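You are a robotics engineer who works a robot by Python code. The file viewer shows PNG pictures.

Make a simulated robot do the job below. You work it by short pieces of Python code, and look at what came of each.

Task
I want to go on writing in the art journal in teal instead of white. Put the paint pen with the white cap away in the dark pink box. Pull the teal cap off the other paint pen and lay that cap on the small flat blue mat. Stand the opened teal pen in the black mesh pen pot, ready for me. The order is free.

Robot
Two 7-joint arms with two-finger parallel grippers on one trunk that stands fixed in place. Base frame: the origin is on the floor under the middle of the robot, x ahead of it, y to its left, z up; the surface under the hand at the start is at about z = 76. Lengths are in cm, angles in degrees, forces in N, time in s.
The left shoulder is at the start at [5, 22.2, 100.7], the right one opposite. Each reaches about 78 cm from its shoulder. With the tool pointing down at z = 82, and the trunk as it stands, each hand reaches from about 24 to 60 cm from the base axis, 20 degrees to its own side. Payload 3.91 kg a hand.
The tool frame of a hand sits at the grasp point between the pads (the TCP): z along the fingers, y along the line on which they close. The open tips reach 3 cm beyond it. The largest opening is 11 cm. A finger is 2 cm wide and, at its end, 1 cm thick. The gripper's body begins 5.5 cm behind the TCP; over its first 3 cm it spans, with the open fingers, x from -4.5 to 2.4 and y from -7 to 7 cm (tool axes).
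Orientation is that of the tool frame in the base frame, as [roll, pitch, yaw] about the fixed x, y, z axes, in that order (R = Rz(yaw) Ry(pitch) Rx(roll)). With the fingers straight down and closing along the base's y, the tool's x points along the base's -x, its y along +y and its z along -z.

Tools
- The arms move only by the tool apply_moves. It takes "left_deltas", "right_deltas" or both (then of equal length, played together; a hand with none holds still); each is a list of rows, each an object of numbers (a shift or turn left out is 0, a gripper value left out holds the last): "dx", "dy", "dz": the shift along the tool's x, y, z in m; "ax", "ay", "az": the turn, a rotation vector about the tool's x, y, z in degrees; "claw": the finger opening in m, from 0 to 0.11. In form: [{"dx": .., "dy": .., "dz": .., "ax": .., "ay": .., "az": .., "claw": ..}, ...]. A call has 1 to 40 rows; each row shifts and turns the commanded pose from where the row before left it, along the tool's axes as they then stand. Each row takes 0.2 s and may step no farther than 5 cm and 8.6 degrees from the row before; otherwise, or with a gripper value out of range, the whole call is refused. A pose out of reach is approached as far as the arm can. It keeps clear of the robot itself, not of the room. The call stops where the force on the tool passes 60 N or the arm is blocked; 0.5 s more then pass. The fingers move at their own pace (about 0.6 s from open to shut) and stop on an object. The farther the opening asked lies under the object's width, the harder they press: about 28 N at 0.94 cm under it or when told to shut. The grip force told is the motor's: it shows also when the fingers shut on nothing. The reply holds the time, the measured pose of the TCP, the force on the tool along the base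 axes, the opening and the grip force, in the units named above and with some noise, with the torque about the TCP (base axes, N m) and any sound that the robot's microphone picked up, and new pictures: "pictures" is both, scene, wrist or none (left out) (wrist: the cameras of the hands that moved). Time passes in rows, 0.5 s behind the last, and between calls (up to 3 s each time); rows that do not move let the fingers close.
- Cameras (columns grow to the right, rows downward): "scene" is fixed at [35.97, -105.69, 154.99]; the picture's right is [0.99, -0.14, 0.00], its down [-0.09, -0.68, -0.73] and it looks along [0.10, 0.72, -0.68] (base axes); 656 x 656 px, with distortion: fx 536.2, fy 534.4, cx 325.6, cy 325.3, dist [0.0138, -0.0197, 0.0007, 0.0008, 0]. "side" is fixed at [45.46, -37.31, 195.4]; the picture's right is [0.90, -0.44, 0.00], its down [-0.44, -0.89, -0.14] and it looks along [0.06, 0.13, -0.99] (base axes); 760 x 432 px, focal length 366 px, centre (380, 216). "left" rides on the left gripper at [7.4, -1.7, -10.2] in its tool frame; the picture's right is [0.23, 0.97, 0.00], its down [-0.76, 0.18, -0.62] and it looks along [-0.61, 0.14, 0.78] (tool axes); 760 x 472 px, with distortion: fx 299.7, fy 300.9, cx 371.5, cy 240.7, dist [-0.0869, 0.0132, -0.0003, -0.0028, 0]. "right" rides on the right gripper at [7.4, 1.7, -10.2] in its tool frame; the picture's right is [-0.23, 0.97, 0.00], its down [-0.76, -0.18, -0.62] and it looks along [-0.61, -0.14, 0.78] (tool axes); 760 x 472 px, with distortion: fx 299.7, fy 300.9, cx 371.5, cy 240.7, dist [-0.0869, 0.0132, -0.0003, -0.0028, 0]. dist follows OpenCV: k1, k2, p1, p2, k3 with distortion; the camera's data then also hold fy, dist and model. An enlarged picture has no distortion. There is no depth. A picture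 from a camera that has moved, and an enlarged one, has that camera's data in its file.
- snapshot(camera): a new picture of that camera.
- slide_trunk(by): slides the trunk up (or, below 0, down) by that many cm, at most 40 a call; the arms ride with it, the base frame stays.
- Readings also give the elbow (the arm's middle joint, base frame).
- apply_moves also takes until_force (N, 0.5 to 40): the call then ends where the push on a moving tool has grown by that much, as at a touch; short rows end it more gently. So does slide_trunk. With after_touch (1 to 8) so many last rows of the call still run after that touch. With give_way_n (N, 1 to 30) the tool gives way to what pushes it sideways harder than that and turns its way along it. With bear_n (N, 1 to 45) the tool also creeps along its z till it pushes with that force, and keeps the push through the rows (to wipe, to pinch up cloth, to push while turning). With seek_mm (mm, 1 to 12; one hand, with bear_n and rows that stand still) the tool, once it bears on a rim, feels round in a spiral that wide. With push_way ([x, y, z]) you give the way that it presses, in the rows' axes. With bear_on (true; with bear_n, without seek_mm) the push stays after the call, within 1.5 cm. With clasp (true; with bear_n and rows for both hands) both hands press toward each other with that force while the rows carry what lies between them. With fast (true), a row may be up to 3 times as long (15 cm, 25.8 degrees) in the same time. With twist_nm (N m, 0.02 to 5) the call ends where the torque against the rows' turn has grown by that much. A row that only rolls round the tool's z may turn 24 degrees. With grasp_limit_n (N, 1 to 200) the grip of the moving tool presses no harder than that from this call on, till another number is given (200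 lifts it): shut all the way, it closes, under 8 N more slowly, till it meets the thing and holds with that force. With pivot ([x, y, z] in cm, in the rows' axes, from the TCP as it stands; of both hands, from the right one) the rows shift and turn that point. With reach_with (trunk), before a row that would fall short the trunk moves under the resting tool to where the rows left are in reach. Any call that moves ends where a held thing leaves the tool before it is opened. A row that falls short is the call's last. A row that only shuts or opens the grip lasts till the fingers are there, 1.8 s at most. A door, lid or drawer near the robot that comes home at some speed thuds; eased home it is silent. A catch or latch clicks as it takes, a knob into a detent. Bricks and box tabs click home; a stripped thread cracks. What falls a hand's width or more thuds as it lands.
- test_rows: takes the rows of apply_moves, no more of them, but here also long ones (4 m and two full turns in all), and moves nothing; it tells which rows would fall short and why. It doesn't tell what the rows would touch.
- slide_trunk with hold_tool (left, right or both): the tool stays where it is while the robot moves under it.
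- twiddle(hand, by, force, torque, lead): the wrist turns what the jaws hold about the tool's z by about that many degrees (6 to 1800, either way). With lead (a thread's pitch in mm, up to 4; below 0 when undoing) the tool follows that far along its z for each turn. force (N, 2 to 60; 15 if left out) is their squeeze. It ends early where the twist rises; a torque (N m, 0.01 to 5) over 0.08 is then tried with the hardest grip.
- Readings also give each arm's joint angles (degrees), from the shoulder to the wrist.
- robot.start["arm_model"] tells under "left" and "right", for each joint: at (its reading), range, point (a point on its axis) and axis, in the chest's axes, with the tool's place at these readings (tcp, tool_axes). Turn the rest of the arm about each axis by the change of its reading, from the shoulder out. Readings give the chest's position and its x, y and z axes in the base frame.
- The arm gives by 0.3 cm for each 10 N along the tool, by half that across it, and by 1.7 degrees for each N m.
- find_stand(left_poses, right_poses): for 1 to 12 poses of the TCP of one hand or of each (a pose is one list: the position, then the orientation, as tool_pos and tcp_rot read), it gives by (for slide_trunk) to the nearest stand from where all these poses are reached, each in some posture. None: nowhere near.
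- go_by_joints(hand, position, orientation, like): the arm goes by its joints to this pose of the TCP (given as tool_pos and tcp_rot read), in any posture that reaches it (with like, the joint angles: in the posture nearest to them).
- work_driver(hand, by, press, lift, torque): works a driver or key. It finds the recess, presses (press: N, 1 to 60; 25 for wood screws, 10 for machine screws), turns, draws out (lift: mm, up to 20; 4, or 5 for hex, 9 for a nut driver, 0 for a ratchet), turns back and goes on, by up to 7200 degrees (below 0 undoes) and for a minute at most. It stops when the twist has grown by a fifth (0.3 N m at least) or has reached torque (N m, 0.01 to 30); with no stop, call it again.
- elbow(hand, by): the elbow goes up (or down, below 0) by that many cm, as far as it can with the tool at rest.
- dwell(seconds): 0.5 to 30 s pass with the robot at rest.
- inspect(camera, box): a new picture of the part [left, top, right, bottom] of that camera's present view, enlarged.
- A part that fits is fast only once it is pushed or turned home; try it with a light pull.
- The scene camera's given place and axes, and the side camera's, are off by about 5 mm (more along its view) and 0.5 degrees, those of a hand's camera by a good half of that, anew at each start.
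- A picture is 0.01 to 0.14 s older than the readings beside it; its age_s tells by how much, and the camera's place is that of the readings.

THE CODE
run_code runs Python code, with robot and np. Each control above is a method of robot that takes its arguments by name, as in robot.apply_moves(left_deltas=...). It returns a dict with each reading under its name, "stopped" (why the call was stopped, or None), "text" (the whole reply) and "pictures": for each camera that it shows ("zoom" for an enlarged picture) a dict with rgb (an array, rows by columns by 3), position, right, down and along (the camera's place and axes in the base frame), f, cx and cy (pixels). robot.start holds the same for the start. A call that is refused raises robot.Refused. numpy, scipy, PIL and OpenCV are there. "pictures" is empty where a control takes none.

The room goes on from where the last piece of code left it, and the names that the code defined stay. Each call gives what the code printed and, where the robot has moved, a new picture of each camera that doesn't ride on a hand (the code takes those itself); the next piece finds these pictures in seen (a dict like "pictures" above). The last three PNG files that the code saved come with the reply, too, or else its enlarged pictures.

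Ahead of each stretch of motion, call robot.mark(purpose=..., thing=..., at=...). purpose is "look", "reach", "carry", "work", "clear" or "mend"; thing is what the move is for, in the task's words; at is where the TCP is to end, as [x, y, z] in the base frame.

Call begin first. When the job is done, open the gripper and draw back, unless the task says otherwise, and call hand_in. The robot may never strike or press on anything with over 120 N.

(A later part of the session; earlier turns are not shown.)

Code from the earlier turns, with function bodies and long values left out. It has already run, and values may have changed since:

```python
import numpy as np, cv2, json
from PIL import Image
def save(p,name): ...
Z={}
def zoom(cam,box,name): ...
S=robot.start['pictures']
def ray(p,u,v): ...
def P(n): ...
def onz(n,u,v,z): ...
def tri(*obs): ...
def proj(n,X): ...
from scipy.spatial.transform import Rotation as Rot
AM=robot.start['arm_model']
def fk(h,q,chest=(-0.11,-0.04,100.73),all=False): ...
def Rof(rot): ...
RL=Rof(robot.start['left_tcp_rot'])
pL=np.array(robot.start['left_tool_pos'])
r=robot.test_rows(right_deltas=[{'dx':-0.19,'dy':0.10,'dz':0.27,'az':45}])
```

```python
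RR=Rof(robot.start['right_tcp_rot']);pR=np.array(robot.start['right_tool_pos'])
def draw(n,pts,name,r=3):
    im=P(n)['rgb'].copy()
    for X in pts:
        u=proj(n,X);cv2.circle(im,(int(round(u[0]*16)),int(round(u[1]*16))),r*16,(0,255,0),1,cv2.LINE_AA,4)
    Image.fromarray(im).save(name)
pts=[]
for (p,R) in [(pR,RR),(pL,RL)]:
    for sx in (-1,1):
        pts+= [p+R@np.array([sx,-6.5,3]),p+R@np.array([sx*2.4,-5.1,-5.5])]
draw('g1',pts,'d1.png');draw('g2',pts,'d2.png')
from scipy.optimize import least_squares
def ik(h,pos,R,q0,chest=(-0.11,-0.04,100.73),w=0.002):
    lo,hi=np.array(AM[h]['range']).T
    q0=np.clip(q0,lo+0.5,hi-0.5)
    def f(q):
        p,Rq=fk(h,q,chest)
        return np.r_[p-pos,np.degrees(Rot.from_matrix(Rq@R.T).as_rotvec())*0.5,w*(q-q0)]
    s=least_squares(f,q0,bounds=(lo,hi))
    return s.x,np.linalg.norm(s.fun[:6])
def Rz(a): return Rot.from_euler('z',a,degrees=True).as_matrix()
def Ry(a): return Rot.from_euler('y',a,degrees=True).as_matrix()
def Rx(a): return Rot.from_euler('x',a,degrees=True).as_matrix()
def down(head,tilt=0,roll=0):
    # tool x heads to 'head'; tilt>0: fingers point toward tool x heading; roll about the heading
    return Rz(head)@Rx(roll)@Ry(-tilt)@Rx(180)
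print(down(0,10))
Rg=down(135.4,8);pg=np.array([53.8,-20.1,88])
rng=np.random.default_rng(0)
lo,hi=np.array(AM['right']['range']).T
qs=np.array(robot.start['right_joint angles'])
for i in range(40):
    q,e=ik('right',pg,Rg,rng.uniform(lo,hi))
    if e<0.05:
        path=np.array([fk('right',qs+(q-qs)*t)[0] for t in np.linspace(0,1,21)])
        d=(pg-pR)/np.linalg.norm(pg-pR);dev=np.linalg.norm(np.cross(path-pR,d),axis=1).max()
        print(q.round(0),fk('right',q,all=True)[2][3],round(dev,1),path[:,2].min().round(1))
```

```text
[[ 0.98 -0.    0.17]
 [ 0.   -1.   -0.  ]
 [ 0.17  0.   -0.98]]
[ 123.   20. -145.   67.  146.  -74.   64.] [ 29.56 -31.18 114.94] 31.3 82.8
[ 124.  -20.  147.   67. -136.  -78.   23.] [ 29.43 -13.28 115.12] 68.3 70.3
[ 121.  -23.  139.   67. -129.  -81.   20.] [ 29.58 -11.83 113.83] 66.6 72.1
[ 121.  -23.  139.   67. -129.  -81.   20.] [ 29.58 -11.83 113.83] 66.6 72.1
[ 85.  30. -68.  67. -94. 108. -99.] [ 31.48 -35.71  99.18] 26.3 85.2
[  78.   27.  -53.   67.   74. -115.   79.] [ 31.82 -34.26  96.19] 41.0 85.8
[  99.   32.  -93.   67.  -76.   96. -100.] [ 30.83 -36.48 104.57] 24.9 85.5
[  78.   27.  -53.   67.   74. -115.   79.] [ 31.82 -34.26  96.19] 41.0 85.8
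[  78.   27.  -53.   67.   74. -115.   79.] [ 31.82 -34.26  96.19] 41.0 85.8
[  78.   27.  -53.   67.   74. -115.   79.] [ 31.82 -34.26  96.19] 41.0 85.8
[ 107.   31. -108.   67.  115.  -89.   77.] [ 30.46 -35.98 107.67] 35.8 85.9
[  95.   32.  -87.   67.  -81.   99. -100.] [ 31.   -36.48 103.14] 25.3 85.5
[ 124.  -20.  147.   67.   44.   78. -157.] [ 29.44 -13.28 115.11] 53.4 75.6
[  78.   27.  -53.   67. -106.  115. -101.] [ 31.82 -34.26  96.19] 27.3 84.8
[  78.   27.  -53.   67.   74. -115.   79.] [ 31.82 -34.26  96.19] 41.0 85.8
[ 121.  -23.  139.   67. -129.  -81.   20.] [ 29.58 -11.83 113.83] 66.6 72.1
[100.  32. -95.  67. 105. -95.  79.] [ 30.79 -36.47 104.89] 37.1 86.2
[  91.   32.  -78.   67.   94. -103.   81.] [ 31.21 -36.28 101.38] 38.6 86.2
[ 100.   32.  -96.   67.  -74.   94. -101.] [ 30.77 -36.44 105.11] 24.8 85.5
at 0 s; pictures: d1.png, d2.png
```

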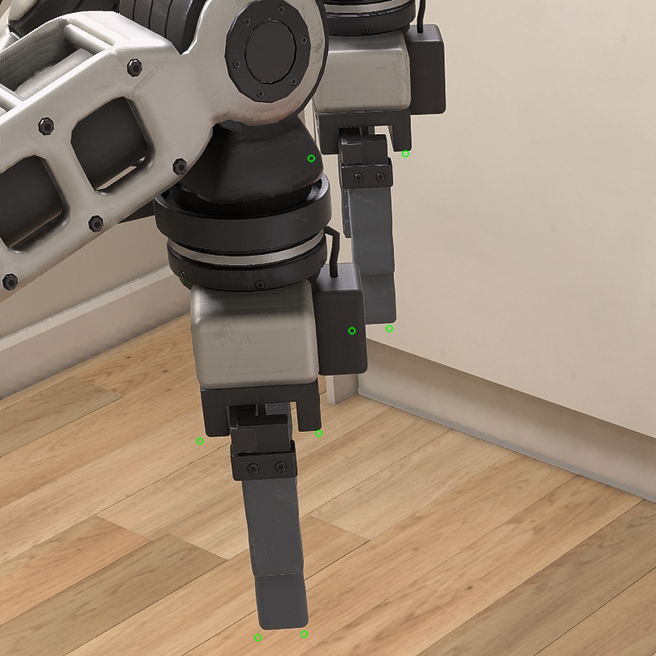

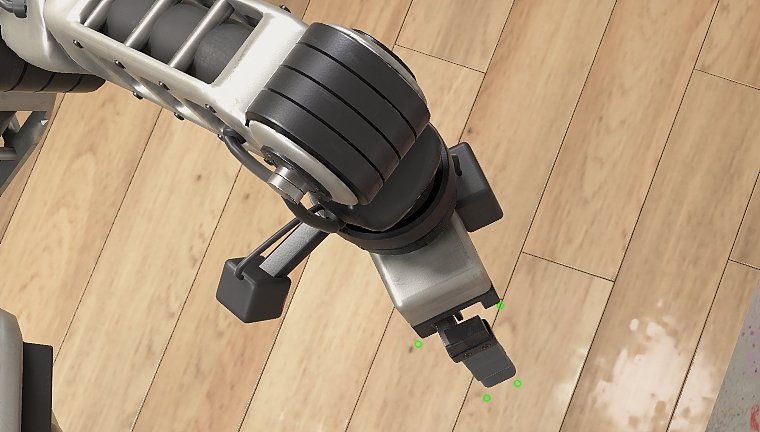

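```python
def jl(h,qa,qb,n=21):
    path=np.array([fk(h,qa+(qb-qa)*t)[0] for t in np.linspace(0,1,n)])
    a,b=path[0],path[-1];d=b-a;t=np.clip((path-a)@d/(d@d),0,1)
    return path,np.linalg.norm(path-a-np.outer(t,d),axis=1).max(),np.linalg.norm(np.diff(path,axis=0),axis=1).sum()
res=[]
for pos in [(53.8,-20.1,90),(53.8,-20.1,96),(52,-22,92),(50,-25,92),(50,-20,92),(48,-30,95),(46,-22,95)]:
  for head,tilt in [(135.4,8),(135.4,0),(135.4,-10),(150,0)]:
    best=None
    for q3 in [-70,-85,-100,-115,-130,-145]:
        q,e=ik('right',np.array(pos,float),down(head,tilt),np.array([100-(q3+95)*0.55,32,q3,67,-75-(q3+95)*0.75,95,-100.]))
        if e>0.05: continue
        path,dev,L=jl('right',qs,q)
        if best is None or dev<best[0]: best=(round(dev,1),round(L),q.round(0))
    print(pos,head,tilt,best)
q,e=ik('right',np.array([53.8,-20.1,90]),down(135.4,8),np.array([110,30,-115,67,-60,90,-100.]))
print(q);print(jl('right',qs,q,11))
```

```text
(53.8, -20.1, 90) 135.4 8 (np.float64(22.1), 69, array([ 122.,   23., -137.,   65.,  -41.,   79., -112.]))
(53.8, -20.1, 90) 135.4 0 (np.float64(21.7), 70, array([ 125.,   23., -139.,   72.,  -47.,   74., -106.]))
(53.8, -20.1, 90) 135.4 -10 (np.float64(21.3), 71, array([ 129.,   21., -141.,   80.,  -56.,   68.,  -98.]))
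(53.8, -20.1, 90) 150 0 (np.float64(21.8), 69, array([ 124.,   24., -136.,   72.,  -49.,   75., -120.]))
(53.8, -20.1, 96) 135.4 8 (np.float64(22.9), 70, array([ 126.,   21., -135.,   60.,  -39.,   88., -113.]))
(53.8, -20.1, 96) 135.4 0 (np.float64(22.2), 69, array([ 130.,   21., -137.,   67.,  -44.,   82., -109.]))
(53.8, -20.1, 96) 135.4 -10 (np.float64(21.6), 70, array([ 134.,   20., -139.,   75.,  -52.,   76., -102.]))
(53.8, -20.1, 96) 150 0 (np.float64(22.4), 69, array([ 129.,   22., -135.,   67.,  -46.,   83., -122.]))
(52, -22, 92) 135.4 8 (np.float64(21.3), 66, array([ 126.,   27., -137.,   71.,  -42.,   81., -111.]))
(52, -22, 92) 135.4 0 (np.float64(20.8), 66, array([ 130.,   27., -139.,   77.,  -48.,   75., -106.]))
(52, -22, 92) 135.4 -10 (np.float64(20.5), 67, array([ 134.,   25., -141.,   85.,  -57.,   70.,  -98.]))
(52, -22, 92) 150 0 (np.float64(21.0), 66, array([ 129.,   28., -137.,   77.,  -50.,   76., -120.]))
(50, -25, 92) 135.4 8 (np.float64(20.3), 62, array([ 130.,   33., -139.,   77.,  -45.,   80., -112.]))
(50, -25, 92) 135.4 0 (np.float64(19.9), 63, array([ 133.,   33., -141.,   84.,  -51.,   75., -106.]))
(50, -25, 92) 135.4 -10 (np.float64(19.5), 64, array([ 137.,   31., -143.,   91.,  -60.,   70.,  -98.]))
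(50, -25, 92) 150 0 (np.float64(20.1), 62, array([ 132.,   34., -138.,   84.,  -53.,   76., -120.]))
(50, -20, 92) 135.4 8 (np.float64(20.5), 64, array([ 129.,   28., -137.,   78.,  -43.,   78., -106.]))
(50, -20, 92) 135.4 0 (np.float64(20.2), 64, array([ 132.,   27., -138.,   84.,  -49.,   74., -101.]))
(50, -20, 92) 135.4 -10 (np.float64(19.9), 66, array([ 136.,   25., -140.,   90.,  -57.,   69.,  -93.]))
(50, -20, 92) 150 0 (np.float64(20.3), 64, array([ 131.,   28., -136.,   84.,  -51.,   75., -115.]))
(48, -30, 95) 135.4 8 (np.float64(19.5), 59, array([ 136.,   40., -141.,   79.,  -46.,   86., -116.]))
(48, -30, 95) 135.4 0 (np.float64(19.1), 59, array([ 140.,   40., -143.,   85.,  -53.,   80., -111.]))
(48, -30, 95) 135.4 -10 (np.float64(18.7), 60, array([ 144.,   40., -145.,   93.,  -61.,   75., -103.]))
(48, -30, 95) 150 0 (np.float64(19.3), 59, array([ 138.,   41., -140.,   85.,  -54.,   82., -124.]))
(46, -22, 95) 135.4 8 (np.float64(19.1), 58, array([ 137.,   35., -137.,   88.,  -44.,   81., -104.]))
(46, -22, 95) 135.4 0 (np.float64(18.9), 58, array([ 140.,   34., -139.,   93.,  -50.,   77.,  -99.]))
(46, -22, 95) 135.4 -10 (np.float64(18.7), 60, array([ 144.,   32., -140.,   99.,  -58.,   73.,  -92.]))
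(46, -22, 95) 150 0 (np.float64(19.1), 58, array([ 139.,   35., -136.,   93.,  -52.,   78., -112.]))
[ 111.16   29.67 -113.21   65.47  -60.5    88.81 -104.25]
(array([[ 34.12, -29.96, 114.66],
       [ 33.  , -38.61, 113.57],
       [ 32.17, -45.11, 109.6 ],
       [ 32.82, -48.42, 103.7 ],
       [ 35.32, -48.15,  97.41],
       [ 39.16, -44.61,  92.15],
       [ 43.29, -38.78,  88.7 ],
       [ 46.82, -32.08,  87.03],
       [ 49.45, -26.  ,  86.74],
       [ 51.58, -21.8 ,  87.59],
       [ 53.8 , -20.1 ,  90.  ]]), np.float64(23.734382415896825), np.float64(68.23126672202008))
at 0 s; pictures: none, as the robot has not moved
```

```python
from scipy.optimize import differential_evolution
POT=np.array([72.55,5.93]);RIM=85.8;FLOOR=76.3
PEN=[(np.array([74.05,8.95,76.5]),np.array([67.6,2.33,90.36])),(np.array([74.75,8.45,76.5]),np.array([68.13,1.45,90.14])),(np.array([75.4,7.7,76.5]),np.array([68.9,0.94,90.43]))]
def obst():
    a=np.linspace(0,2*np.pi,72,endpoint=False)
    ring=[np.c_[POT[0]+r*np.cos(a),POT[1]+r*np.sin(a),np.full(72,z)] for r,z in [(3.75,RIM),(4.1,RIM),(3.75,RIM-1),(3.75,RIM-2),(3.75,RIM-3)]]
    pc=[f+np.outer(np.linspace(0,1,40),t-f) for f,t in PEN]
    O=np.vstack(ring+pc);rad=np.r_[np.zeros(360),np.full(120,0.38)]
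    return O,rad
O,rad=obst()
def boxd(X,lo,hi):
    c=(np.array(lo)+hi)/2;h=(np.array(hi)-lo)/2;q=np.abs(X-c)-h
    return np.linalg.norm(np.maximum(q,0),axis=1)+np.minimum(q.max(1),0)
def handd(X,w):
    Xa=X.copy();Xa[:,1]=np.abs(Xa[:,1])
    return np.min([boxd(Xa,[-1,0,0],[1,w/2+1,2.8]),boxd(Xa,[-1.1,0,-6],[1.1,w/2+1.5,0]),boxd(Xa,[-2.4,-5.3,-14],[2.4,5.3,-5.5]),boxd(Xa,[-4.5,-2,-13],[0,2,-7]),boxd(Xa,[-4.5,-4.5,-24],[4.5,4.5,-12])],axis=0)
def potpose(x,beta,g,dep=2.0):
    bx,by,h,lx,ly,head=x
    p=np.array([lx,ly,1.]);p/=np.linalg.norm(p)
    B=np.r_[POT+[bx,by],FLOOR+h]
    n=np.array([np.cos(np.radians(head)),np.sin(np.radians(head)),0]);n-=p*(n@p);n/=np.linalg.norm(n)
    b=np.radians(beta);z=-p*np.cos(b)+n*np.sin(b);xx=p*np.sin(b)+n*np.cos(b)
    R=np.c_[xx,np.cross(z,xx),z];return B,p,B+g*p-dep*z,R
def pendist(B,p):
    d=O[360:]-B;t=np.clip(d@p,0,11.5);return (np.linalg.norm(d-np.outer(t,p),axis=1)-0.38-0.48).min()
def cost(x,beta,g,show=False):
    B,p,T,R=potpose(x,beta,g)
    c1=(handd((O-T)@R,2.0)-rad).min()
    B0=B-[0,0,x[2]]
    c2=min(pendist(B,p),pendist(B0,p),pendist((B+B0)/2,p))
    top=B0+p*(RIM-FLOOR)/p[2]
    c3=min(3.75-0.45-np.linalg.norm(B[:2]-POT),3.75-0.48-np.linalg.norm(top[:2]-POT)+0.3)
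    reach=np.linalg.norm(T-19*R[:,2]-[4.9,22.2,100.7])
    if show: print(beta,g,x.round(2),round(c1,2),round(c2,2),round(c3,2),round(reach,1),R[:,2],'lean',np.degrees(np.arccos(p[2])).round())
    return x[2]+10*(max(0,0.5-c1)+max(0,0.35-c2)+max(0,0.35-c3)+max(0,reach-57))
for beta in [90,80,70,60,50]:
    b=np.radians(beta);g=round(8.5-0.25-1/np.sin(b)-0.5/np.tan(b),2)
    s=differential_evolution(cost,[(-3.3,3.3),(-3.3,3.3),(0,6),(-.5,.5),(-.5,.5),(-70,20)],args=(beta,g),seed=1,maxiter=80,popsize=12,tol=1e-3,polish=False)
    cost(s.x,beta,g,True)
```

```text
90 7.25 [  2.15  -0.74   3.74  -0.    -0.07 -45.55] 0.51 0.38 1.02 56.5 [ 0.7  -0.71 -0.05] lean 4.0
80 7.15 [ -1.64   2.44   3.61   0.08  -0.11 -59.2 ] 0.5 0.36 0.36 56.9 [ 0.48 -0.82 -0.31] lean 8.0
70 7.0 [ -1.62   2.43   3.66   0.06  -0.12 -48.57] 0.5 0.36 0.38 54.1 [ 0.6  -0.66 -0.46] lean 8.0
60 6.81 [ -1.72   2.38   3.83   0.07  -0.11 -50.27] 0.5 0.37 0.37 55.7 [ 0.51 -0.6  -0.61] lean 8.0
50 6.53 [ -1.31   2.4    4.16   0.    -0.11 -49.1 ] 0.5 0.36 0.57 56.0 [ 0.5 -0.5 -0.7] lean 6.0
at 0 s; pictures: none, as the robot has not moved
```

```python
def leftR(head,beta,phi):
    b=np.array([1.,0,0]);n=np.array([0,-np.cos(np.radians(phi)),-np.sin(np.radians(phi))]);be=np.radians(beta)
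    z=b*np.cos(be)+n*np.sin(be);x=-b*np.sin(be)+n*np.cos(be)
    return Rz(head)@np.c_[x,np.cross(z,x),z]
from scipy.spatial.transform import Slerp
def chain(h,q,poses):
    q=np.array(q,float)
    for name,p,R in poses:
        p0,R0=fk(h,q);sl=Slerp([0,1],Rot.from_matrix([R0,R]));em=0
        for t in np.linspace(0,1,13)[1:]:
            q,e=ik(h,p0+(p-p0)*t,sl(t).as_matrix(),q);em=max(em,e)
        print(h,name,q.round(0),round(em,2),'elbow',fk(h,q,all=True)[2][3].round(0),'rot',np.degrees(Rot.from_matrix(R0.T@R).magnitude()).round())
    return q
def at(g,R,dep): return np.array(g,float)-dep*R[:,2]
for head,roll,phi,cap in [(30,25,10,(53,-13,90)),(45,35,20,(53,-13,90)),(60,45,30,(52,-13,90))]:
    print(head,roll,phi)
    R1=down(135.4,8);R2=down(head,8,roll);R3=down(45,10);R4=down(44,14);R5=down(-30,16)
    chain('right',[111,30,-113,65,-60,89,-104],[('grasp',at((53.8,-20.1,76.7),R1,2.2),R1),('meet',at(cap,R2,2.2),R2),('mat',at((63.9,-5.5,77.2),R3,2.2),R3),('white',at((65.1,-27.6,80.8),R4,2.3),R4),('box',at((52.3,-68,78.5),R5,2.3),R5)])
    L1=leftR(head,82,phi);g=np.array(cap)+3.3*Rz(head)[:,0];L2=down(-40,80)
    chain('left',robot.start['left_joint angles'],[('pre',at(g,L1,8),L1),('meet',at(g,L1,2),L1),('above',at((71,7.8,96),L2,2),L2),('pot',at((71,7.8,87.2),L2,2),L2)])
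```

```text
30 25 10
right grasp [ 100.   30. -116.   67.  -65.   77. -105.] 0.0 elbow [ 31. -36. 105.] rot 1.0
right meet [ 116.   30. -121.   68.  -37.   76.   -2.] 0.0 elbow [ 29. -35. 111.] rot 107.0
right mat [  94.   -5. -126.   23.  -51.   71.  -23.] 0.0 elbow [ 34. -18. 102.] rot 29.0
right white [ 100.   23. -125.   34.  -50.   71.  -40.] 0.0 elbow [ 33. -32. 105.] rot 4.0
right box [  91.   48. -131.    8.  -46.   69.  -13.] 1.29 elbow [ 26. -43. 100.] rot 74.0
left pre [  69.   32.  -77.  109. -159.   27.  -39.] 0.0 elbow [29. 36. 92.] rot 87.0
left meet [  70.   22.  -78.   95. -159.   24.  -40.] 0.0 elbow [32. 31. 92.] rot 0.0
left above [ 73.  30. -61.  70. -97.  24. -14.] 0.0 elbow [31. 35. 94.] rot 94.0
left pot [ 63.  27. -59.  66. -88.  18. -31.] 0.0 elbow [30. 34. 89.] rot 0.0
45 35 20
right grasp [ 100.   30. -116.   67.  -65.   77. -105.] 0.0 elbow [ 31. -36. 105.] rot 1.0
right meet [ 107.   24. -115.   49.  -31.   93.  -21.] 0.0 elbow [ 32. -32. 108.] rot 96.0
right mat [  94.   -5. -127.   23.  -50.   71.  -23.] 0.0 elbow [ 34. -18. 102.] rot 35.0
right white [ 100.   23. -125.   34.  -49.   71.  -41.] 0.0 elbow [ 33. -32. 105.] rot 4.0
right box [  91.   48. -132.    8.  -45.   69.  -13.] 1.29 elbow [ 26. -43. 100.] rot 74.0
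left pre [  95.   25.  -98.  115. -159.   53.   -9.] 0.0 elbow [ 33.  33. 103.] rot 85.0
left meet [  92.   17.  -99.  100. -160.   46.  -10.] 0.0 elbow [ 34.  29. 101.] rot 0.0
left above [ 83.  33. -80.  70. -84.  15. -14.] 0.0 elbow [31. 37. 98.] rot 92.0
left pot [ 69.  30. -70.  66. -77.  12. -34.] 0.0 elbow [30. 35. 92.] rot 0.0
60 45 30
right grasp [ 100.   30. -116.   67.  -65.   77. -105.] 0.0 elbow [ 31. -36. 105.] rot 1.0
right meet [ 103.    7. -146.   21.    0.  115.  -44.] 0.31 elbow [ 34. -25. 106.] rot 86.0
right mat [  97.   -8. -147.   23.  -28.   69.  -26.] 0.0 elbow [ 34. -17. 103.] rot 47.0
right white [ 105.   19. -146.   34.  -29.   67.  -45.] 0.0 elbow [ 33. -31. 106.] rot 4.0
right box [  92.   48. -141.    8.  -37.   68.  -14.] 1.29 elbow [ 26. -43. 100.] rot 74.0
left pre [ 119.    8. -112.  112. -135.   63.   10.] 0.0 elbow [ 31.  25. 115.] rot 86.0
left meet [ 113.    4. -115.   99. -138.   57.    7.] 0.0 elbow [ 33.  23. 112.] rot 0.0
left above [ 106.   29. -121.   70. -113.   -8.   43.] 0.0 elbow [ 31.  35. 107.] rot 91.0
left pot [  89.   30. -109.   66. -112.   -9.   28.] 0.0 elbow [ 32.  35. 100.] rot 0.0
at 0 s; pictures: none, as the robot has not moved
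```

```python
ST={}
def upd(r):
    for k,v in r.items():
        if k not in('pictures','text'): ST[k]=v
    return r
upd(robot.start)
def cur(h): return np.array(ST[h+'_tool_pos'],float),Rof(ST[h+'_tcp_rot'])
def bez(pts,t):
    pts=[np.array(p,float) for p in pts]
    while len(pts)>1: pts=[a+(b-a)*t for a,b in zip(pts[:-1],pts[1:])]
    return pts[0]
def ease(t,a=0.25):
    t=min(max(t,0),1);v=1/(1-a)
    if t<a: return v*t*t/(2*a)
    if t>1-a: return 1-v*(1-t)**2/(2*a)
    return v*(t-a/2)
def seg(p0,R0,p1,R1,n,ctrl=(),rw=(0,1),claw=None,cw=(0,1)):
    rv=Rot.from_matrix(R0.T@R1).as_rotvec();out=[]
    tt=np.linspace(0,1,201);C=np.array([bez([p0,*ctrl,p1],t) for t in tt]);s=np.r_[0,np.cumsum(np.linalg.norm(np.diff(C,axis=0),axis=1))]
    for i in range(1,n+1):
        t=i/n;e=ease(t)*s[-1]
        p=np.array([np.interp(e,s,C[:,k]) for k in range(3)]) if s[-1]>1e-6 else np.array(p1,float)
        R=R0@Rot.from_rotvec(rv*ease((t-rw[0])/(rw[1]-rw[0]))).as_matrix()
        c=None if claw is None else claw[0]+(claw[1]-claw[0])*min(max((t-cw[0])/(cw[1]-cw[0]),0),1)
        out.append((p,R,c))
    return out
def rows(p0,R0,poses):
    out=[]
    for p,R,c in poses:
        d=R0.T@(p-p0)/100;a=np.degrees(Rot.from_matrix(R0.T@R).as_rotvec())
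        r=dict(dx=float(d[0]),dy=float(d[1]),dz=float(d[2]),ax=float(a[0]),ay=float(a[1]),az=float(a[2]))
        if c is not None: r['claw']=float(min(max(c/100,0),0.11))
        out.append(r);p0,R0=p,R
    return out
def mx(rs): return round(max(np.linalg.norm([r.get(k,0) for k in('dx','dy','dz')]) for r in rs)*100,2),round(max(np.linalg.norm([r.get(k,0) for k in('ax','ay','az')]) for r in rs),2),len(rs)
for head,phi,cap in [(30,10,(53,-13,90)),(30,25,(53,-13,90)),(45,20,(53,-13,90)),(45,30,(53,-13,90)),(60,30,(52,-13,90)),(45,20,(53,-13,86))]:
    L1=leftR(head,82,phi);g=np.array(cap)+3.3*Rz(head)[:,0];L2=down(-45,75)
    p0,R0=cur('left')
    rs=rows(p0,R0,[(at(g,L1,8),L1,4),(at(g,L1,2),L1,None),(at((73,8.6,96),L2,2),L2,None),(at((73,8.6,87.2),L2,2),L2,None)])
    print(head,phi,robot.test_rows(left_deltas=rs)['text'])
```

```text
30 10 every row is in reach
30 25 every row is in reach
45 20 every row is in reach
45 30 every row is in reach
60 30 every row is in reach
45 20 every row is in reach
at 0 s; pictures: scene, side
```

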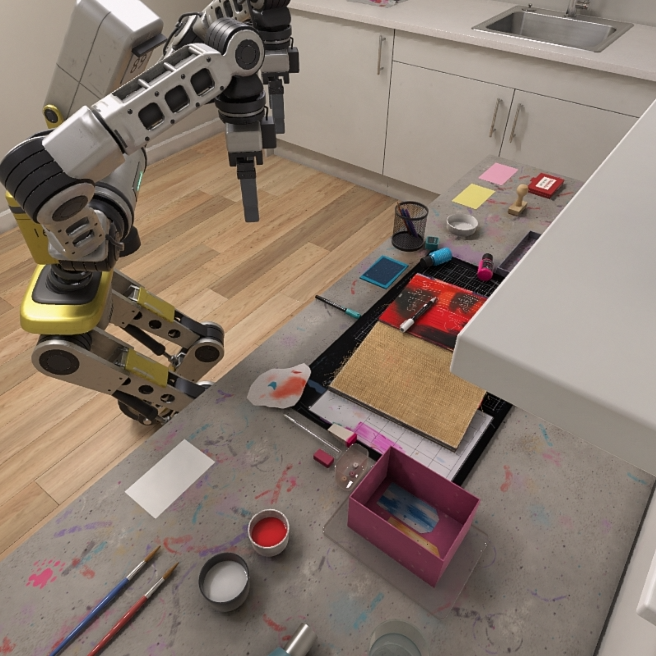

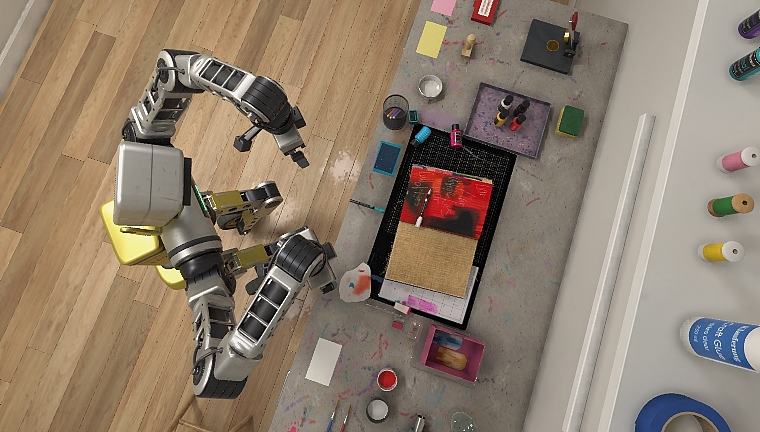

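```python
def eul(R): return [float(x) for x in Rot.from_matrix(R).as_euler('xyz',degrees=True)]
def L(x): return [round(float(a),2) for a in x]
def snap(cam,name):
    r=robot.snapshot(camera=cam);p=r['pictures'][cam];Z[name]=p;save(p,name+'.png');return p
def zoom(cam,box,name):
    r=robot.inspect(camera=cam,box=[int(b) for b in box]);p=r['pictures']['zoom'];Z[name]=p;save(p,name+'.png');return p
Ra=down(135.4,4);pa=np.array([52.5,-21.5,91.5])
q,e=ik('right',pa,Ra,np.array([122,28,-130,72,-48,80,-108.]));print(q,e,jl('right',qs,q)[1:])
robot.mark(purpose='reach',thing='teal cap of the teal paint pen',at=[54.0,-20.3,79.0])
try:
    r=upd(robot.go_by_joints(hand='right',position=L(pa),orientation=eul(Ra),like=L(q)));print(r['text'])
    snap('right','r2')
except robot.Refused as ex: print('refused',ex)
```

```text
[ 124.19   28.47 -131.68   72.81  -50.23   80.25 -106.42] 5.7830652083765775e-05 (np.float64(21.650757365607568), np.float64(65.94790880123549))
time_s: 6.1
left_tool_pos: [40.2, -2.65, 115.99]
left_tcp_rot: [179.9, 0.0, -179.9]
left_ft_force: [-1.2, -0.6, 0.7]
left_moment: [0.01, -0.01, 0.0]
left_width: 10.98
left_gripper_force: 0.2
left_joint angles: [134.9, -2.9, -91.6, 48.5, -51.3, 115.1, -120.2]
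left_elbow: [26.14, 18.64, 121.48]
right_tool_pos: [52.52, -21.46, 91.47]
right_tcp_rot: [-179.9, -4.0, 135.6]
right_ft_force: [0.4, -1.1, 0.0]
right_moment: [-0.04, -0.04, 0.0]
right_width: 10.98
right_gripper_force: 0.0
right_joint angles: [122.9, 29.7, -128.7, 73.1, -52.7, 81.6, -105.4]
right_elbow: [27.9, -35.44, 113.97]
trunk travel left (down, up): [-24.9, 23.4]
chest position: [-0.11, -0.04, 100.76]
chest axes: [[1.0, 0.0, 0.0], [0.0, 1.0, 0.0001], [0.0, -0.0001, 1.0]]
at 6 s; pictures: scene, side, r2.png
```

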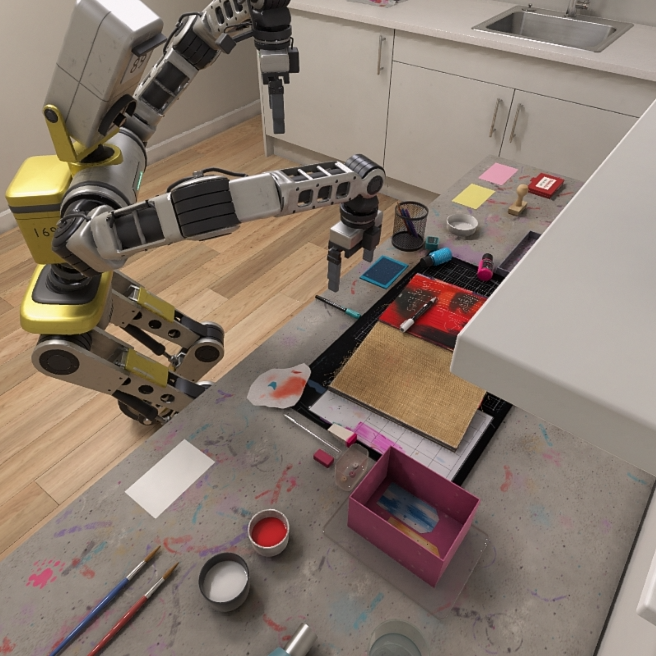

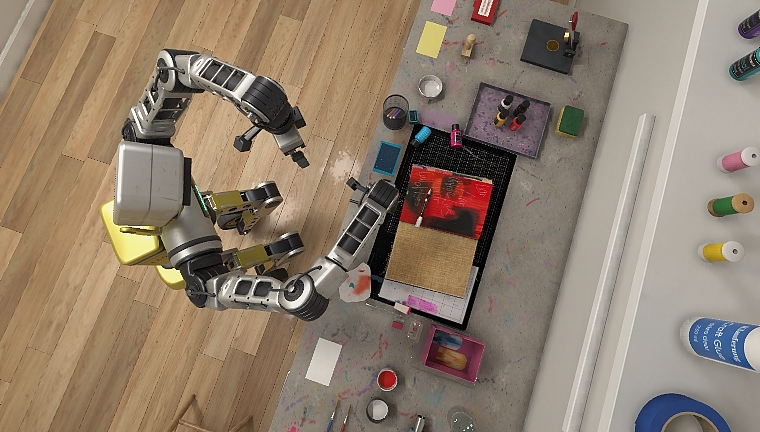

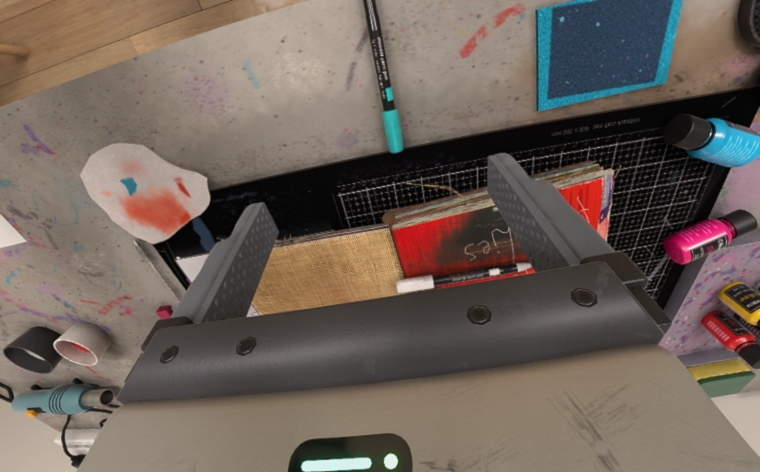

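```python
zoom('right',[320,70,460,165],'r3')
zoom('right',[385,235,545,325],'r4')
zoom('right',[220,130,560,290],'r5')
```

```text
at 6 s; pictures: r3.png, r4.png, r5.png
```

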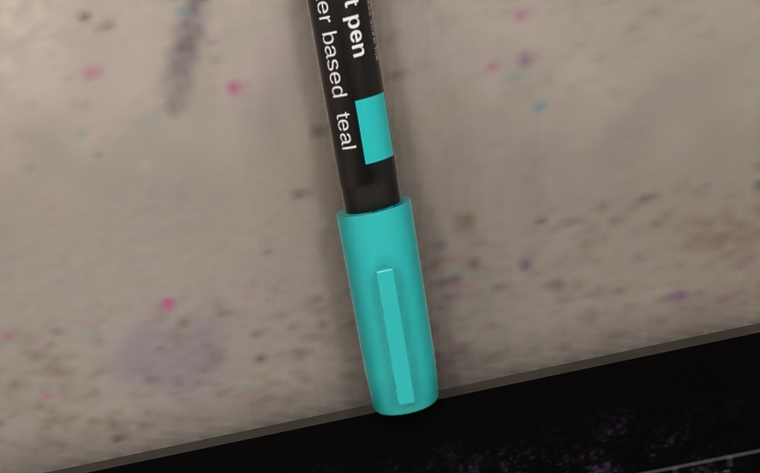

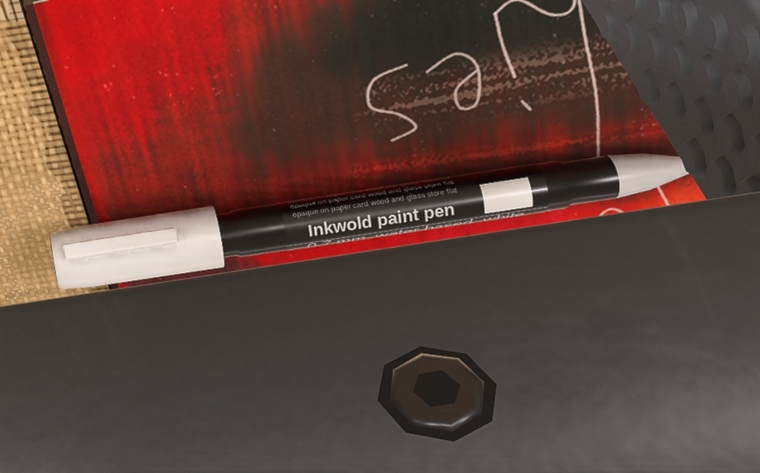

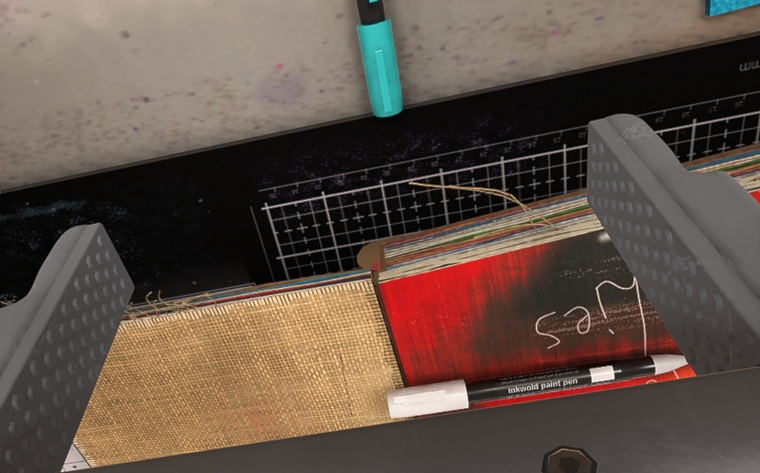

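```python
p,R=cur('right')
def toolray(n,u,v,h):
    p,R=cur(h);o,d=ray(P(n),u,v);return R.T@(o-p),R.T@d
for (u,v,y) in [(101,224,-5.49),(134,287,-5.49),(588,122,5.49),(588,199,5.49)]:
    o,d=toolray('r5',u,v,'right');print(o,o+d*(y-o[1])/d[1],o+d*(2.7-o[2])/d[2])
print('cap mouth',onz('r3',374,205,76.68),'end',onz('r3',406,406,76.68),'barrel',onz('r3',340,2,76.62),onz('r2',368.5,2,76.55))
print('cap w',np.linalg.norm(onz('r3',337,213,76.68)-onz('r3',411,198,76.68)),'barrel w',np.linalg.norm(onz('r3',325,104,76.68)-onz('r3',385,93,76.68)))
print('mat edge',onz('r3',445,390,76.0),onz('r3',366,405,76.0))
print(tri(('r3',374,205),('l1',316,294),('r1',384,179)),tri(('r3',384,271),('l1',285,319),('sc2',331,361)))
print('spot on table',tri(('r3',168,304),('l1',199,188)),tri(('r3',234,88),('l1',327,189)))
print('white cap end',tri(('r4',57,261),('sc4',180,449),('sd2',521,299),('r1',230,360)),'mouth',tri(('r4',220,236),('sc4',259,374),('sd2',542,236),('r1',271,379)),'cone',tri(('r4',616,174),('sc4',421,219),('sd2',595,89),('r1',355,425)))
```

```text
[  7.39   1.51 -10.35] [ 1.03 -5.49  2.49] [ 0.93 -5.6   2.7 ]
[  7.39   1.51 -10.35] [-0.82 -5.49  2.47] [-0.97 -5.62  2.7 ]
[  7.39   1.51 -10.35] [0.99 5.49 2.51] [0.89 5.55 2.7 ]
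[  7.39   1.51 -10.35] [-0.83  5.49  2.43] [-1.    5.57  2.7 ]
cap mouth [ 52.34 -19.21  76.68] end [ 54.77 -21.72  76.68] barrel [ 50.2  -17.05  76.62] [ 47.05 -13.97  76.55]
cap w 1.2683261282472573 barrel w 0.9866845486140523
mat edge [ 55.37 -21.24  76.  ] [ 54.29 -22.27  76.  ]
(array([ 52.35, -19.09,  77.16]), [0.1, 0.12, 0.03]) (array([ 53.11, -19.81,  77.64]), [0.18, 0.11, 0.09])
spot on table (array([ 50.21, -22.35,  77.02]), [0.07, 0.07]) (array([ 49.46, -18.89,  76.79]), [0.09, 0.09])
white cap end (array([ 61.5 , -31.  ,  81.27]), [0.32, 0.1, 0.42, 0.08]) mouth (array([ 63.98, -28.6 ,  81.18]), [0.37, 0.17, 0.32, 0.14]) cone (array([ 69.84, -23.11,  80.91]), [0.38, 0.07, 0.32, 0.06])
at 6 s; pictures: none, as the robot has not moved
```

```python
def camof(n): return 'scene' if n.startswith('sc') or n=='g1' else 'side' if n.startswith('sd') or n in('g2','g3') else 'left' if n[0]=='l' else 'right'
OBS={
'butt':[('sc2',104,272),('sd2',95,130),('l1',540,125),('r1',483,62)],
'capend':[('sc2',394,406),('sd2',314,199),('l1',232,357),('r1',351,217),('r3',406,406)],
'capmouth':[('sc2',305,366),('sd2',251,181),('l1',316,294),('r1',384,179),('r3',374,205)],
'clip':[('r3',384,271),('l1',285,319),('sc2',331,361)],
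'spot1':[('r3',168,304),('l1',199,188),('sc2',263,456)],
'spot2':[('r3',234,88),('l1',327,189)],
'wtip':[('sc4',455,185),('sd2',606,55),('r1',375,435)],
'wend':[('r4',57,261),('sc4',180,449),('sd2',521,299),('r1',230,360)],
'wmouth':[('r4',220,236),('sc4',259,374),('sd2',542,236),('r1',271,379)],
'wcone':[('r4',616,174),('sc4',421,219),('sd2',595,89),('r1',355,425)],
'm1':[('sc1',270,246),('sd4',299,240),('l2',396,175)],
'm2':[('sc1',356,278),('sd4',389,264),('l2',300,233),('r2',666.5,83)],
'm3':[('sc1',283,354),('sd4',352,395),('l2',175,103),('r5',707,16)],
'm4':[('sc1',196,319),('sd4',262,370),('l2',275,32),('r2',536.5,9.5)],
'rim':[('sc5',340,181),('sd4',363,92),('l2',448,390)],
'pt1':[('sc5',237,124),('sd5',268,260),('l3',283,311)],
'pt2':[('sc5',256,144),('sd5',291,278),('l3',252,311)],
'pt3':[('sc5',286,142),('sd5',318,276),('l3',229,335)],
'b1':[('sc3',245,89),('sd3',297,123)],'b2':[('sc3',553,275),('sd3',508,195)],'b3':[('sc3',427,485),('sd3',463,358),('r0',151,268)],'b4':[('sc3',102,266),('sd3',249,283),('r0',162,213)],
'b4low':[('sc3',96,366),('sd3',234,252),('r0',188,187)],
}
Z['r0']=S['right'];Z['l0']=S['left']
TOOLAT={'r5':cur('right'),'l0':(pL,RL)}
FING=[('r5',101,224,1,-5.49),('r5',134,287,-1,-5.49),('r5',588,122,1,5.49),('r5',588,199,-1,5.49),('l0',253,158,1,-5.49),('l0',479.5,206.5,1,5.49),('l0',464.5,236,-1,5.49),('l0',253,193,-1,-5.49)]
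CAMS=['scene','side','left','right'];CORR={c:np.zeros(6) for c in CAMS}
def corr(n,e=None):
    p=dict(Z[n]);e=CORR[camof(n)] if e is None else e
    M=np.c_[p['right'],p['down'],p['along']];M2=M@Rot.from_rotvec(np.radians(e[3:])).as_matrix()
    p['position']=p['position']+M@e[:3];p['right'],p['down'],p['along']=M2.T;return p
def BA():
    keys=list(OBS);X0=np.concatenate([tri(*OBS[k])[0] for k in keys])
    def f(x):
        E={c:x[6*i:6*i+6] for i,c in enumerate(CAMS)};res=[];cache={}
        for c in CAMS: res+=list(E[c]/([.35,.35,.6,.35,.35,.35] if c in('scene','side') else [.2,.2,.3,.2,.2,.2]))
        hw,tz=x[24:26];res+=[(hw-0.95)/0.1,(tz-2.7)/0.25]
        def C(n):
            if n not in cache: cache[n]=corr(n,E[camof(n)])
            return cache[n]
        for j,k in enumerate(keys):
            X=x[26+3*j:29+3*j]
            for n,u,v in OBS[k]:
                p=C(n);dist=np.linalg.norm(X-p['position']);s=np.hypot(1.2,0.05*p['f']/dist)
                res+=list((proj(p,X)-[u,v])/s)
        for n,u,v,sx,y in FING:
            tp,tR=TOOLAT[n];p=C(n);res+=list((proj(p,tp+tR@[sx*hw,y,tz])-[u,v])/(0.1*p['f']/15))
        return np.array(res)
    s=least_squares(f,np.r_[np.zeros(24),0.95,2.7,X0],loss='soft_l1')
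    for i,c in enumerate(CAMS): CORR[c]=s.x[6*i:6*i+6];print(c,CORR[c])
    print('finger',s.x[24:26],'rms',np.sqrt((s.fun**2).mean()).round(2))
    return {k:s.x[26+3*j:29+3*j] for j,k in enumerate(keys)}
W=BA()
for k,v in W.items(): print(k,v)
```

```text
scene [-0.31  0.01  0.36 -0.08 -0.   -0.02]
side [ 0.11  0.07  0.44 -0.27 -0.14  0.29]
left [ 0.22 -0.06  0.09  0.34 -0.32  0.07]
right [ 0.13  0.05 -0.02  0.2  -0.38 -0.35]
finger [0.94 2.6 ] rms 0.55
butt [ 46.14 -13.14  76.47]
capend [ 54.64 -21.65  76.87]
capmouth [ 52.2  -19.22  76.76]
clip [ 52.86 -19.87  77.49]
spot1 [ 50.14 -22.67  76.11]
spot2 [ 49.32 -19.05  76.17]
wtip [ 70.76 -22.05  80.82]
wend [ 61.19 -31.21  81.24]
wmouth [ 63.67 -28.82  81.17]
wcone [ 69.45 -23.34  80.86]
m1 [64.42  0.59 76.38]
m2 [69.84 -4.31 76.41]
m3 [ 62.51 -12.38  76.46]
m4 [57.18 -7.46 76.32]
rim [72.09  5.52 85.62]
pt1 [67.24  1.9  90.28]
pt2 [67.71  1.09 90.  ]
pt3 [68.51  0.62 90.29]
b1 [ 51.97 -60.04  85.13]
b2 [ 62.44 -70.45  85.04]
b3 [ 54.78 -78.11  85.25]
b4 [ 44.28 -67.66  85.2 ]
b4low [ 44.26 -67.67  76.55]
at 6 s; pictures: none, as the robot has not moved
```

```python
def go(right=None,left=None,test=True,**kw):
    a={}
    if right is not None: a['right_deltas']=rows(*cur('right'),right)
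    if left is not None: a['left_deltas']=rows(*cur('left'),left)
    for k in a: print(k,mx(a[k]))
    if test:
        t=robot.test_rows(**a)['text'];print(t)
        if 'every row' not in t or test=='only': return None
    r=upd(robot.apply_moves(**a,**kw));print(r['text']);return r
Rg=down(135,5);Gcap=np.array([53.68,-20.70,76.7]);Tg=at(Gcap,Rg,2.1);print(Tg)
p0,R0=cur('right')
r=go(right=seg(p0,R0,Tg+[0,0,1.8],Rg,7,ctrl=[Tg+[0,0,7]],claw=(11,3.4),cw=(0,0.7)))
snap('right','r6');zoom('right',[300,130,470,240],'r7');zoom('scene',[310,270,390,340],'sc6')
```

```text
[ 53.81 -20.83  78.79]
right_deltas (np.float64(2.1), np.float64(0.22), 7)
every row is in reach
time_s: 8.0
left_tool_pos: [40.2, -2.65, 115.99]
left_tcp_rot: [179.9, 0.0, -180.0]
left_ft_force: [0.0, -0.8, -0.2]
left_moment: [0.04, -0.01, -0.04]
left_width: 10.98
left_gripper_force: 0.1
left_joint angles: [134.9, -3.0, -91.6, 48.4, -51.3, 115.2, -120.3]
left_elbow: [26.07, 18.73, 121.67]
right_tool_pos: [53.69, -20.93, 80.59]
right_tcp_rot: [180.0, -5.2, 134.7]
right_ft_force: [0.5, -1.0, 0.6]
right_moment: [0.02, -0.05, -0.02]
right_width: 3.36
right_gripper_force: 0.0
right_joint angles: [107.7, 29.7, -124.7, 71.0, -60.9, 73.1, -103.6]
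right_elbow: [30.65, -35.62, 107.8]
right joints allow a turn about the tool's z of: [280.0, -70.0]
trunk travel left (down, up): [-24.9, 23.4]
chest position: [-0.11, -0.04, 100.74]
chest axes: [[1.0, 0.0, 0.0], [0.0, 1.0, 0.0], [0.0, 0.0, 1.0]]
at 8 s; pictures: scene, side, r6.png, r7.png, sc6.png
```

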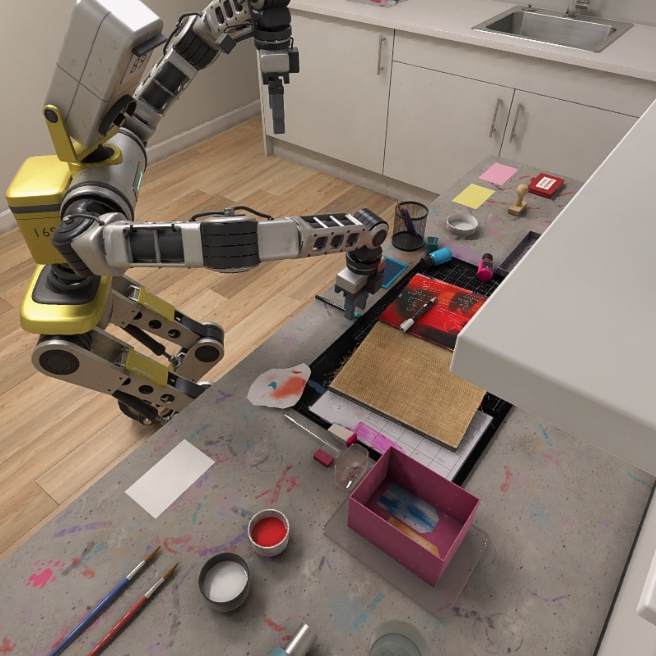

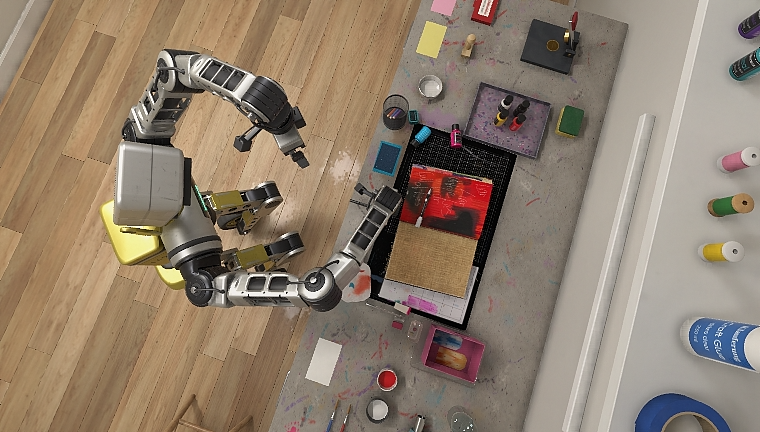

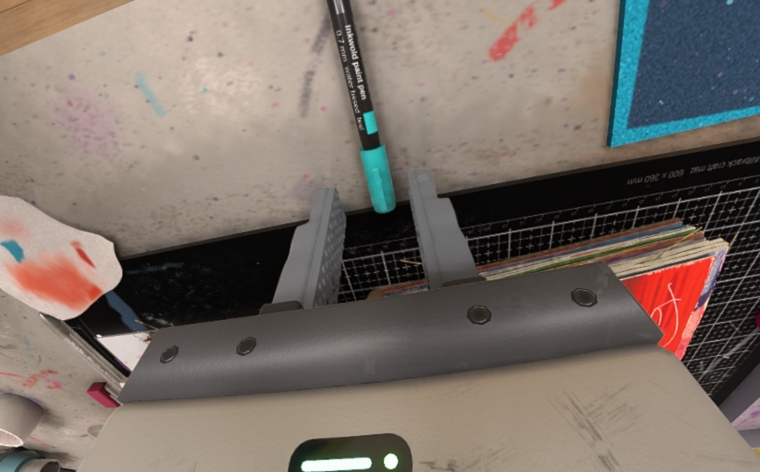

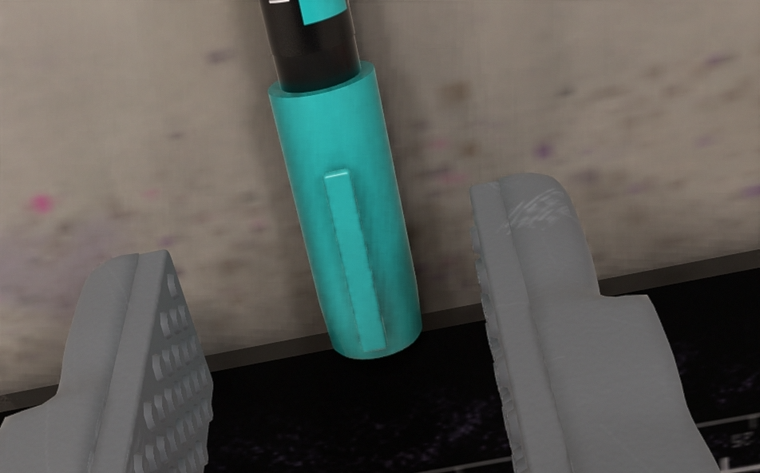

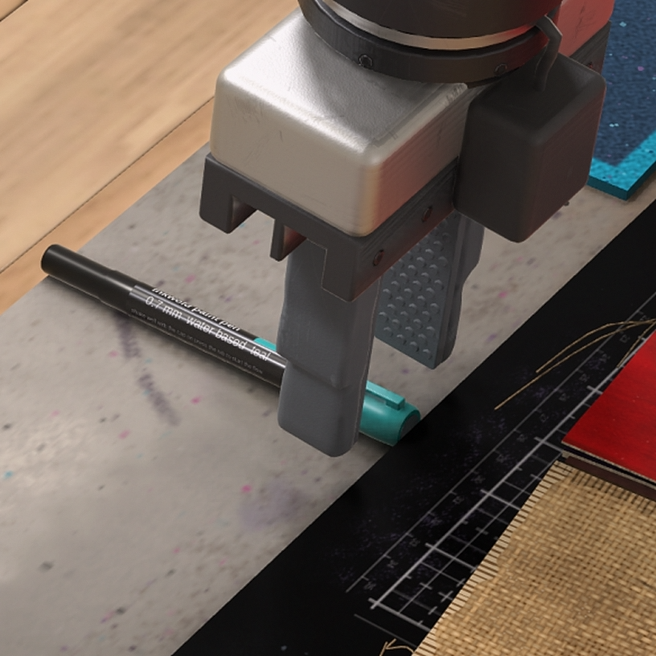

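```python
OBS['capmouth']+=[('r7',321,78)];OBS['capend']+=[('r7',378,339)];OBS['clip']+=[('r7',336,176)];OBS['spot1']+=[('r7',42,204)]
OBS['spot3']=[('r7',544,150),('r3',525,265)]
OBS['m3']+=[('r6',611.5,148)]
TOOLAT['r7']=cur('right');TOOLAT['sc6']=cur('right')
FING+=[('r7',167,250,1,-1.68),('r7',471,185,1,1.68),('r7',212,383,-1,-1.68),('sc6',431,368,-1,1.68)]
W=BA()
for k in ['butt','capend','capmouth','clip','spot1','spot2','spot3','m3']: print(k,W[k])
p,R=cur('right')
for k in ['butt','capend','capmouth']: print(k,R.T@(W[k]-p))
print(onz(corr('r7'),428,326,76.05),onz(corr('r7'),321,78,76.7),onz(corr('r7'),378,339,76.7),onz(corr('r6'),338,2,76.6))
```

```text
scene [-0.66  0.05  0.6   0.04  0.13  0.  ]
side [ 0.04  0.18  0.57 -0.18 -0.18  0.4 ]
left [ 0.21 -0.11  0.04  0.21 -0.27  0.23]
right [-0.16  0.04 -0.21  0.26 -0.02 -0.02]
finger [0.95 2.66] rms 1.11
butt [ 46.07 -13.01  76.63]
capend [ 54.57 -21.51  76.99]
capmouth [ 52.11 -19.09  76.9 ]
clip [ 52.78 -19.74  77.62]
spot1 [ 50.08 -22.52  76.22]
spot2 [ 49.2  -18.92  76.43]
spot3 [ 55.2  -18.5   76.01]
m3 [ 62.42 -12.31  76.76]
butt [10.58  0.16  4.94]
capend [-1.35  0.21  3.49]
capmouth [2.07 0.17 3.89]
[ 55.49 -21.22  76.05] [ 52.39 -18.96  76.7 ] [ 54.83 -21.48  76.7 ] [ 48.06 -14.55  76.6 ]
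at 8 s; pictures: none, as the robot has not moved
```

```python
for n,(tp,tR) in [('r0',(pR,RR)),('r5',TOOLAT['r5']),('r2',TOOLAT['r5']),('r6',TOOLAT['r7']),('r7',TOOLAT['r7']),('l0',(pL,RL))]:
    print(n,tR.T@(Z[n]['position']-tp),(tR.T@Z[n]['along']*100),(tR.T@Z[n]['right']*100))
for (u,v,y) in [(167,250,-1.68),(212,383,-1.68),(471,185,1.68)]:
    o,d=toolray('r7',u,v,'right');print(o+d*(2.6-o[2])/d[2])
for (u,v) in [(321,78),(378,339)]:
    p,R=cur('right');print(R.T@(onz('r7',u,v,76.7)-p))
print(tri(('r7',42,204),('r3',168,304)),tri(('r7',544,150),('r3',525,265)),tri(('r7',321,78),('r3',374,205)))
for z in [76.4,76.7,77.0]:
    print(z,np.linalg.norm(onz('r3',337,213,z)-onz('r3',411,198,z)),np.linalg.norm(onz('r7',268.5,91,z)-onz('r7',374,66,z)), np.linalg.norm(onz('r7',42,204,z-.65)-onz('r7',544,150,z-.65)),np.linalg.norm(onz('r3',168,304,z-.65)-onz('r3',525,265,z-.65)))
```

```text
r0 [  7.42   1.83 -10.35] [-60.51 -14.05  78.37] [-22.73  97.39  -0.1 ]
r5 [  7.39   1.51 -10.35] [-60.59 -13.96  78.32] [-22.68  97.4   -0.17]
r2 [  7.39   1.51 -10.35] [-60.59 -13.96  78.32] [-22.68  97.4   -0.17]
r6 [  7.24   1.84 -10.29] [-60.83 -14.18  78.1 ] [-22.77  97.38  -0.05]
r7 [  7.24   1.84 -10.29] [-60.83 -14.18  78.1 ] [-22.77  97.38  -0.05]
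l0 [  7.25  -1.68 -10.18] [-60.54  14.13  78.32] [22.88 97.35  0.12]
[ 0.82 -1.45  2.6 ]
[-1.07 -1.46  2.6 ]
[0.82 2.06 2.6 ]
[1.82 0.6  4.07]
[-1.64  0.56  3.76]
(array([ 50.38, -23.12,  74.47]), [0.07, 0.07]) (array([ 55.5 , -18.61,  75.59]), [0.18, 0.18]) (array([ 52.75, -19.51,  74.51]), [0.12, 0.12])
76.4 1.282182207681875 1.2883749382904368 6.55767322455047 6.4849658711251585
76.7 1.2673364082876404 1.262761122419849 6.432685806039335 6.4117170096290135
77.0 1.2524906088934111 1.2371473065492637 6.307698387528216 6.338468148132877
at 8 s; pictures: none, as the robot has not moved
```

```python
CMD={'right':(np.array([53.8,-20.9,80.62]),down(134.8,5.05)),'left':(np.array([40.22,-2.64,115.99]),Rof([180,0,180]))}
def go(right=None,left=None,test=True,**kw):
    a={}
    if right is not None: a['right_deltas']=rows(*CMD['right'],right)
    if left is not None: a['left_deltas']=rows(*CMD['left'],left)
    for k in a: print(k,mx(a[k]))
    if test:
        t=robot.test_rows(**a)['text'];print(t)
        if 'every row' not in t or test=='only': return None
    r=upd(robot.apply_moves(**a,**kw));print(r['text'])
    for h,ps in(('right',right),('left',left)):
        if ps is not None:
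            CMD[h]=cur(h) if r['stopped'] else (ps[-1][0],ps[-1][1])
            print(h,'read-cmd',cur(h)[0]-ps[-1][0],np.degrees(Rot.from_matrix(cur(h)[1]@ps[-1][1].T).as_rotvec()))
    return r
p0,R0=CMD['right'];Tg=p0+0.25*R0[:,1];Tg[2]=78.82
r=go(right=seg(p0,R0,Tg,Rg,4),until_force=5)
if not r['stopped'] and ST['right_ft_force'][2]<5:
    r=go(right=[(Tg,Rg,0.0)],test=False)
snap('right','r8');zoom('right',[300,130,470,240],'r9');zoom('scene',[310,270,390,340],'sc7')
```

```text
right_deltas (np.float64(0.61), np.float64(0.07), 4)
every row is in reach
time_s: 9.7
left_tool_pos: [40.2, -2.64, 115.99]
left_tcp_rot: [179.9, 0.0, -180.0]
left_ft_force: [-0.3, 0.7, -0.2]
left_moment: [-0.02, 0.01, 0.02]
left_width: 10.98
left_gripper_force: 0.0
left_joint angles: [134.9, -3.0, -91.6, 48.4, -51.3, 115.2, -120.3]
left_elbow: [26.07, 18.73, 121.67]
right_tool_pos: [54.05, -20.8, 79.15]
right_tcp_rot: [179.8, -5.0, 135.1]
right_ft_force: [-0.4, 0.7, 0.1]
right_moment: [-0.02, 0.02, 0.01]
right_width: 3.36
right_gripper_force: 0.2
right_joint angles: [105.7, 29.1, -124.6, 70.2, -61.6, 71.7, -104.0]
right_elbow: [31.4, -35.15, 106.71]
right joints allow a turn about the tool's z of: [280.0, -70.0]
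trunk travel left (down, up): [-24.9, 23.4]
chest position: [-0.11, -0.04, 100.74]
chest axes: [[1.0, 0.0, 0.0], [0.0, 1.0, 0.0], [0.0, 0.0, 1.0]]
stopped in row 4 (right hand): the force on the tool changed by as much as was asked; the commanded pose now lies on the row's line, as far along as the tool got
right read-cmd [ 0.07 -0.08  0.33] [ 0.14 -0.14  0.08]
at 10 s; pictures: scene, side, r8.png, r9.png, sc7.png
```

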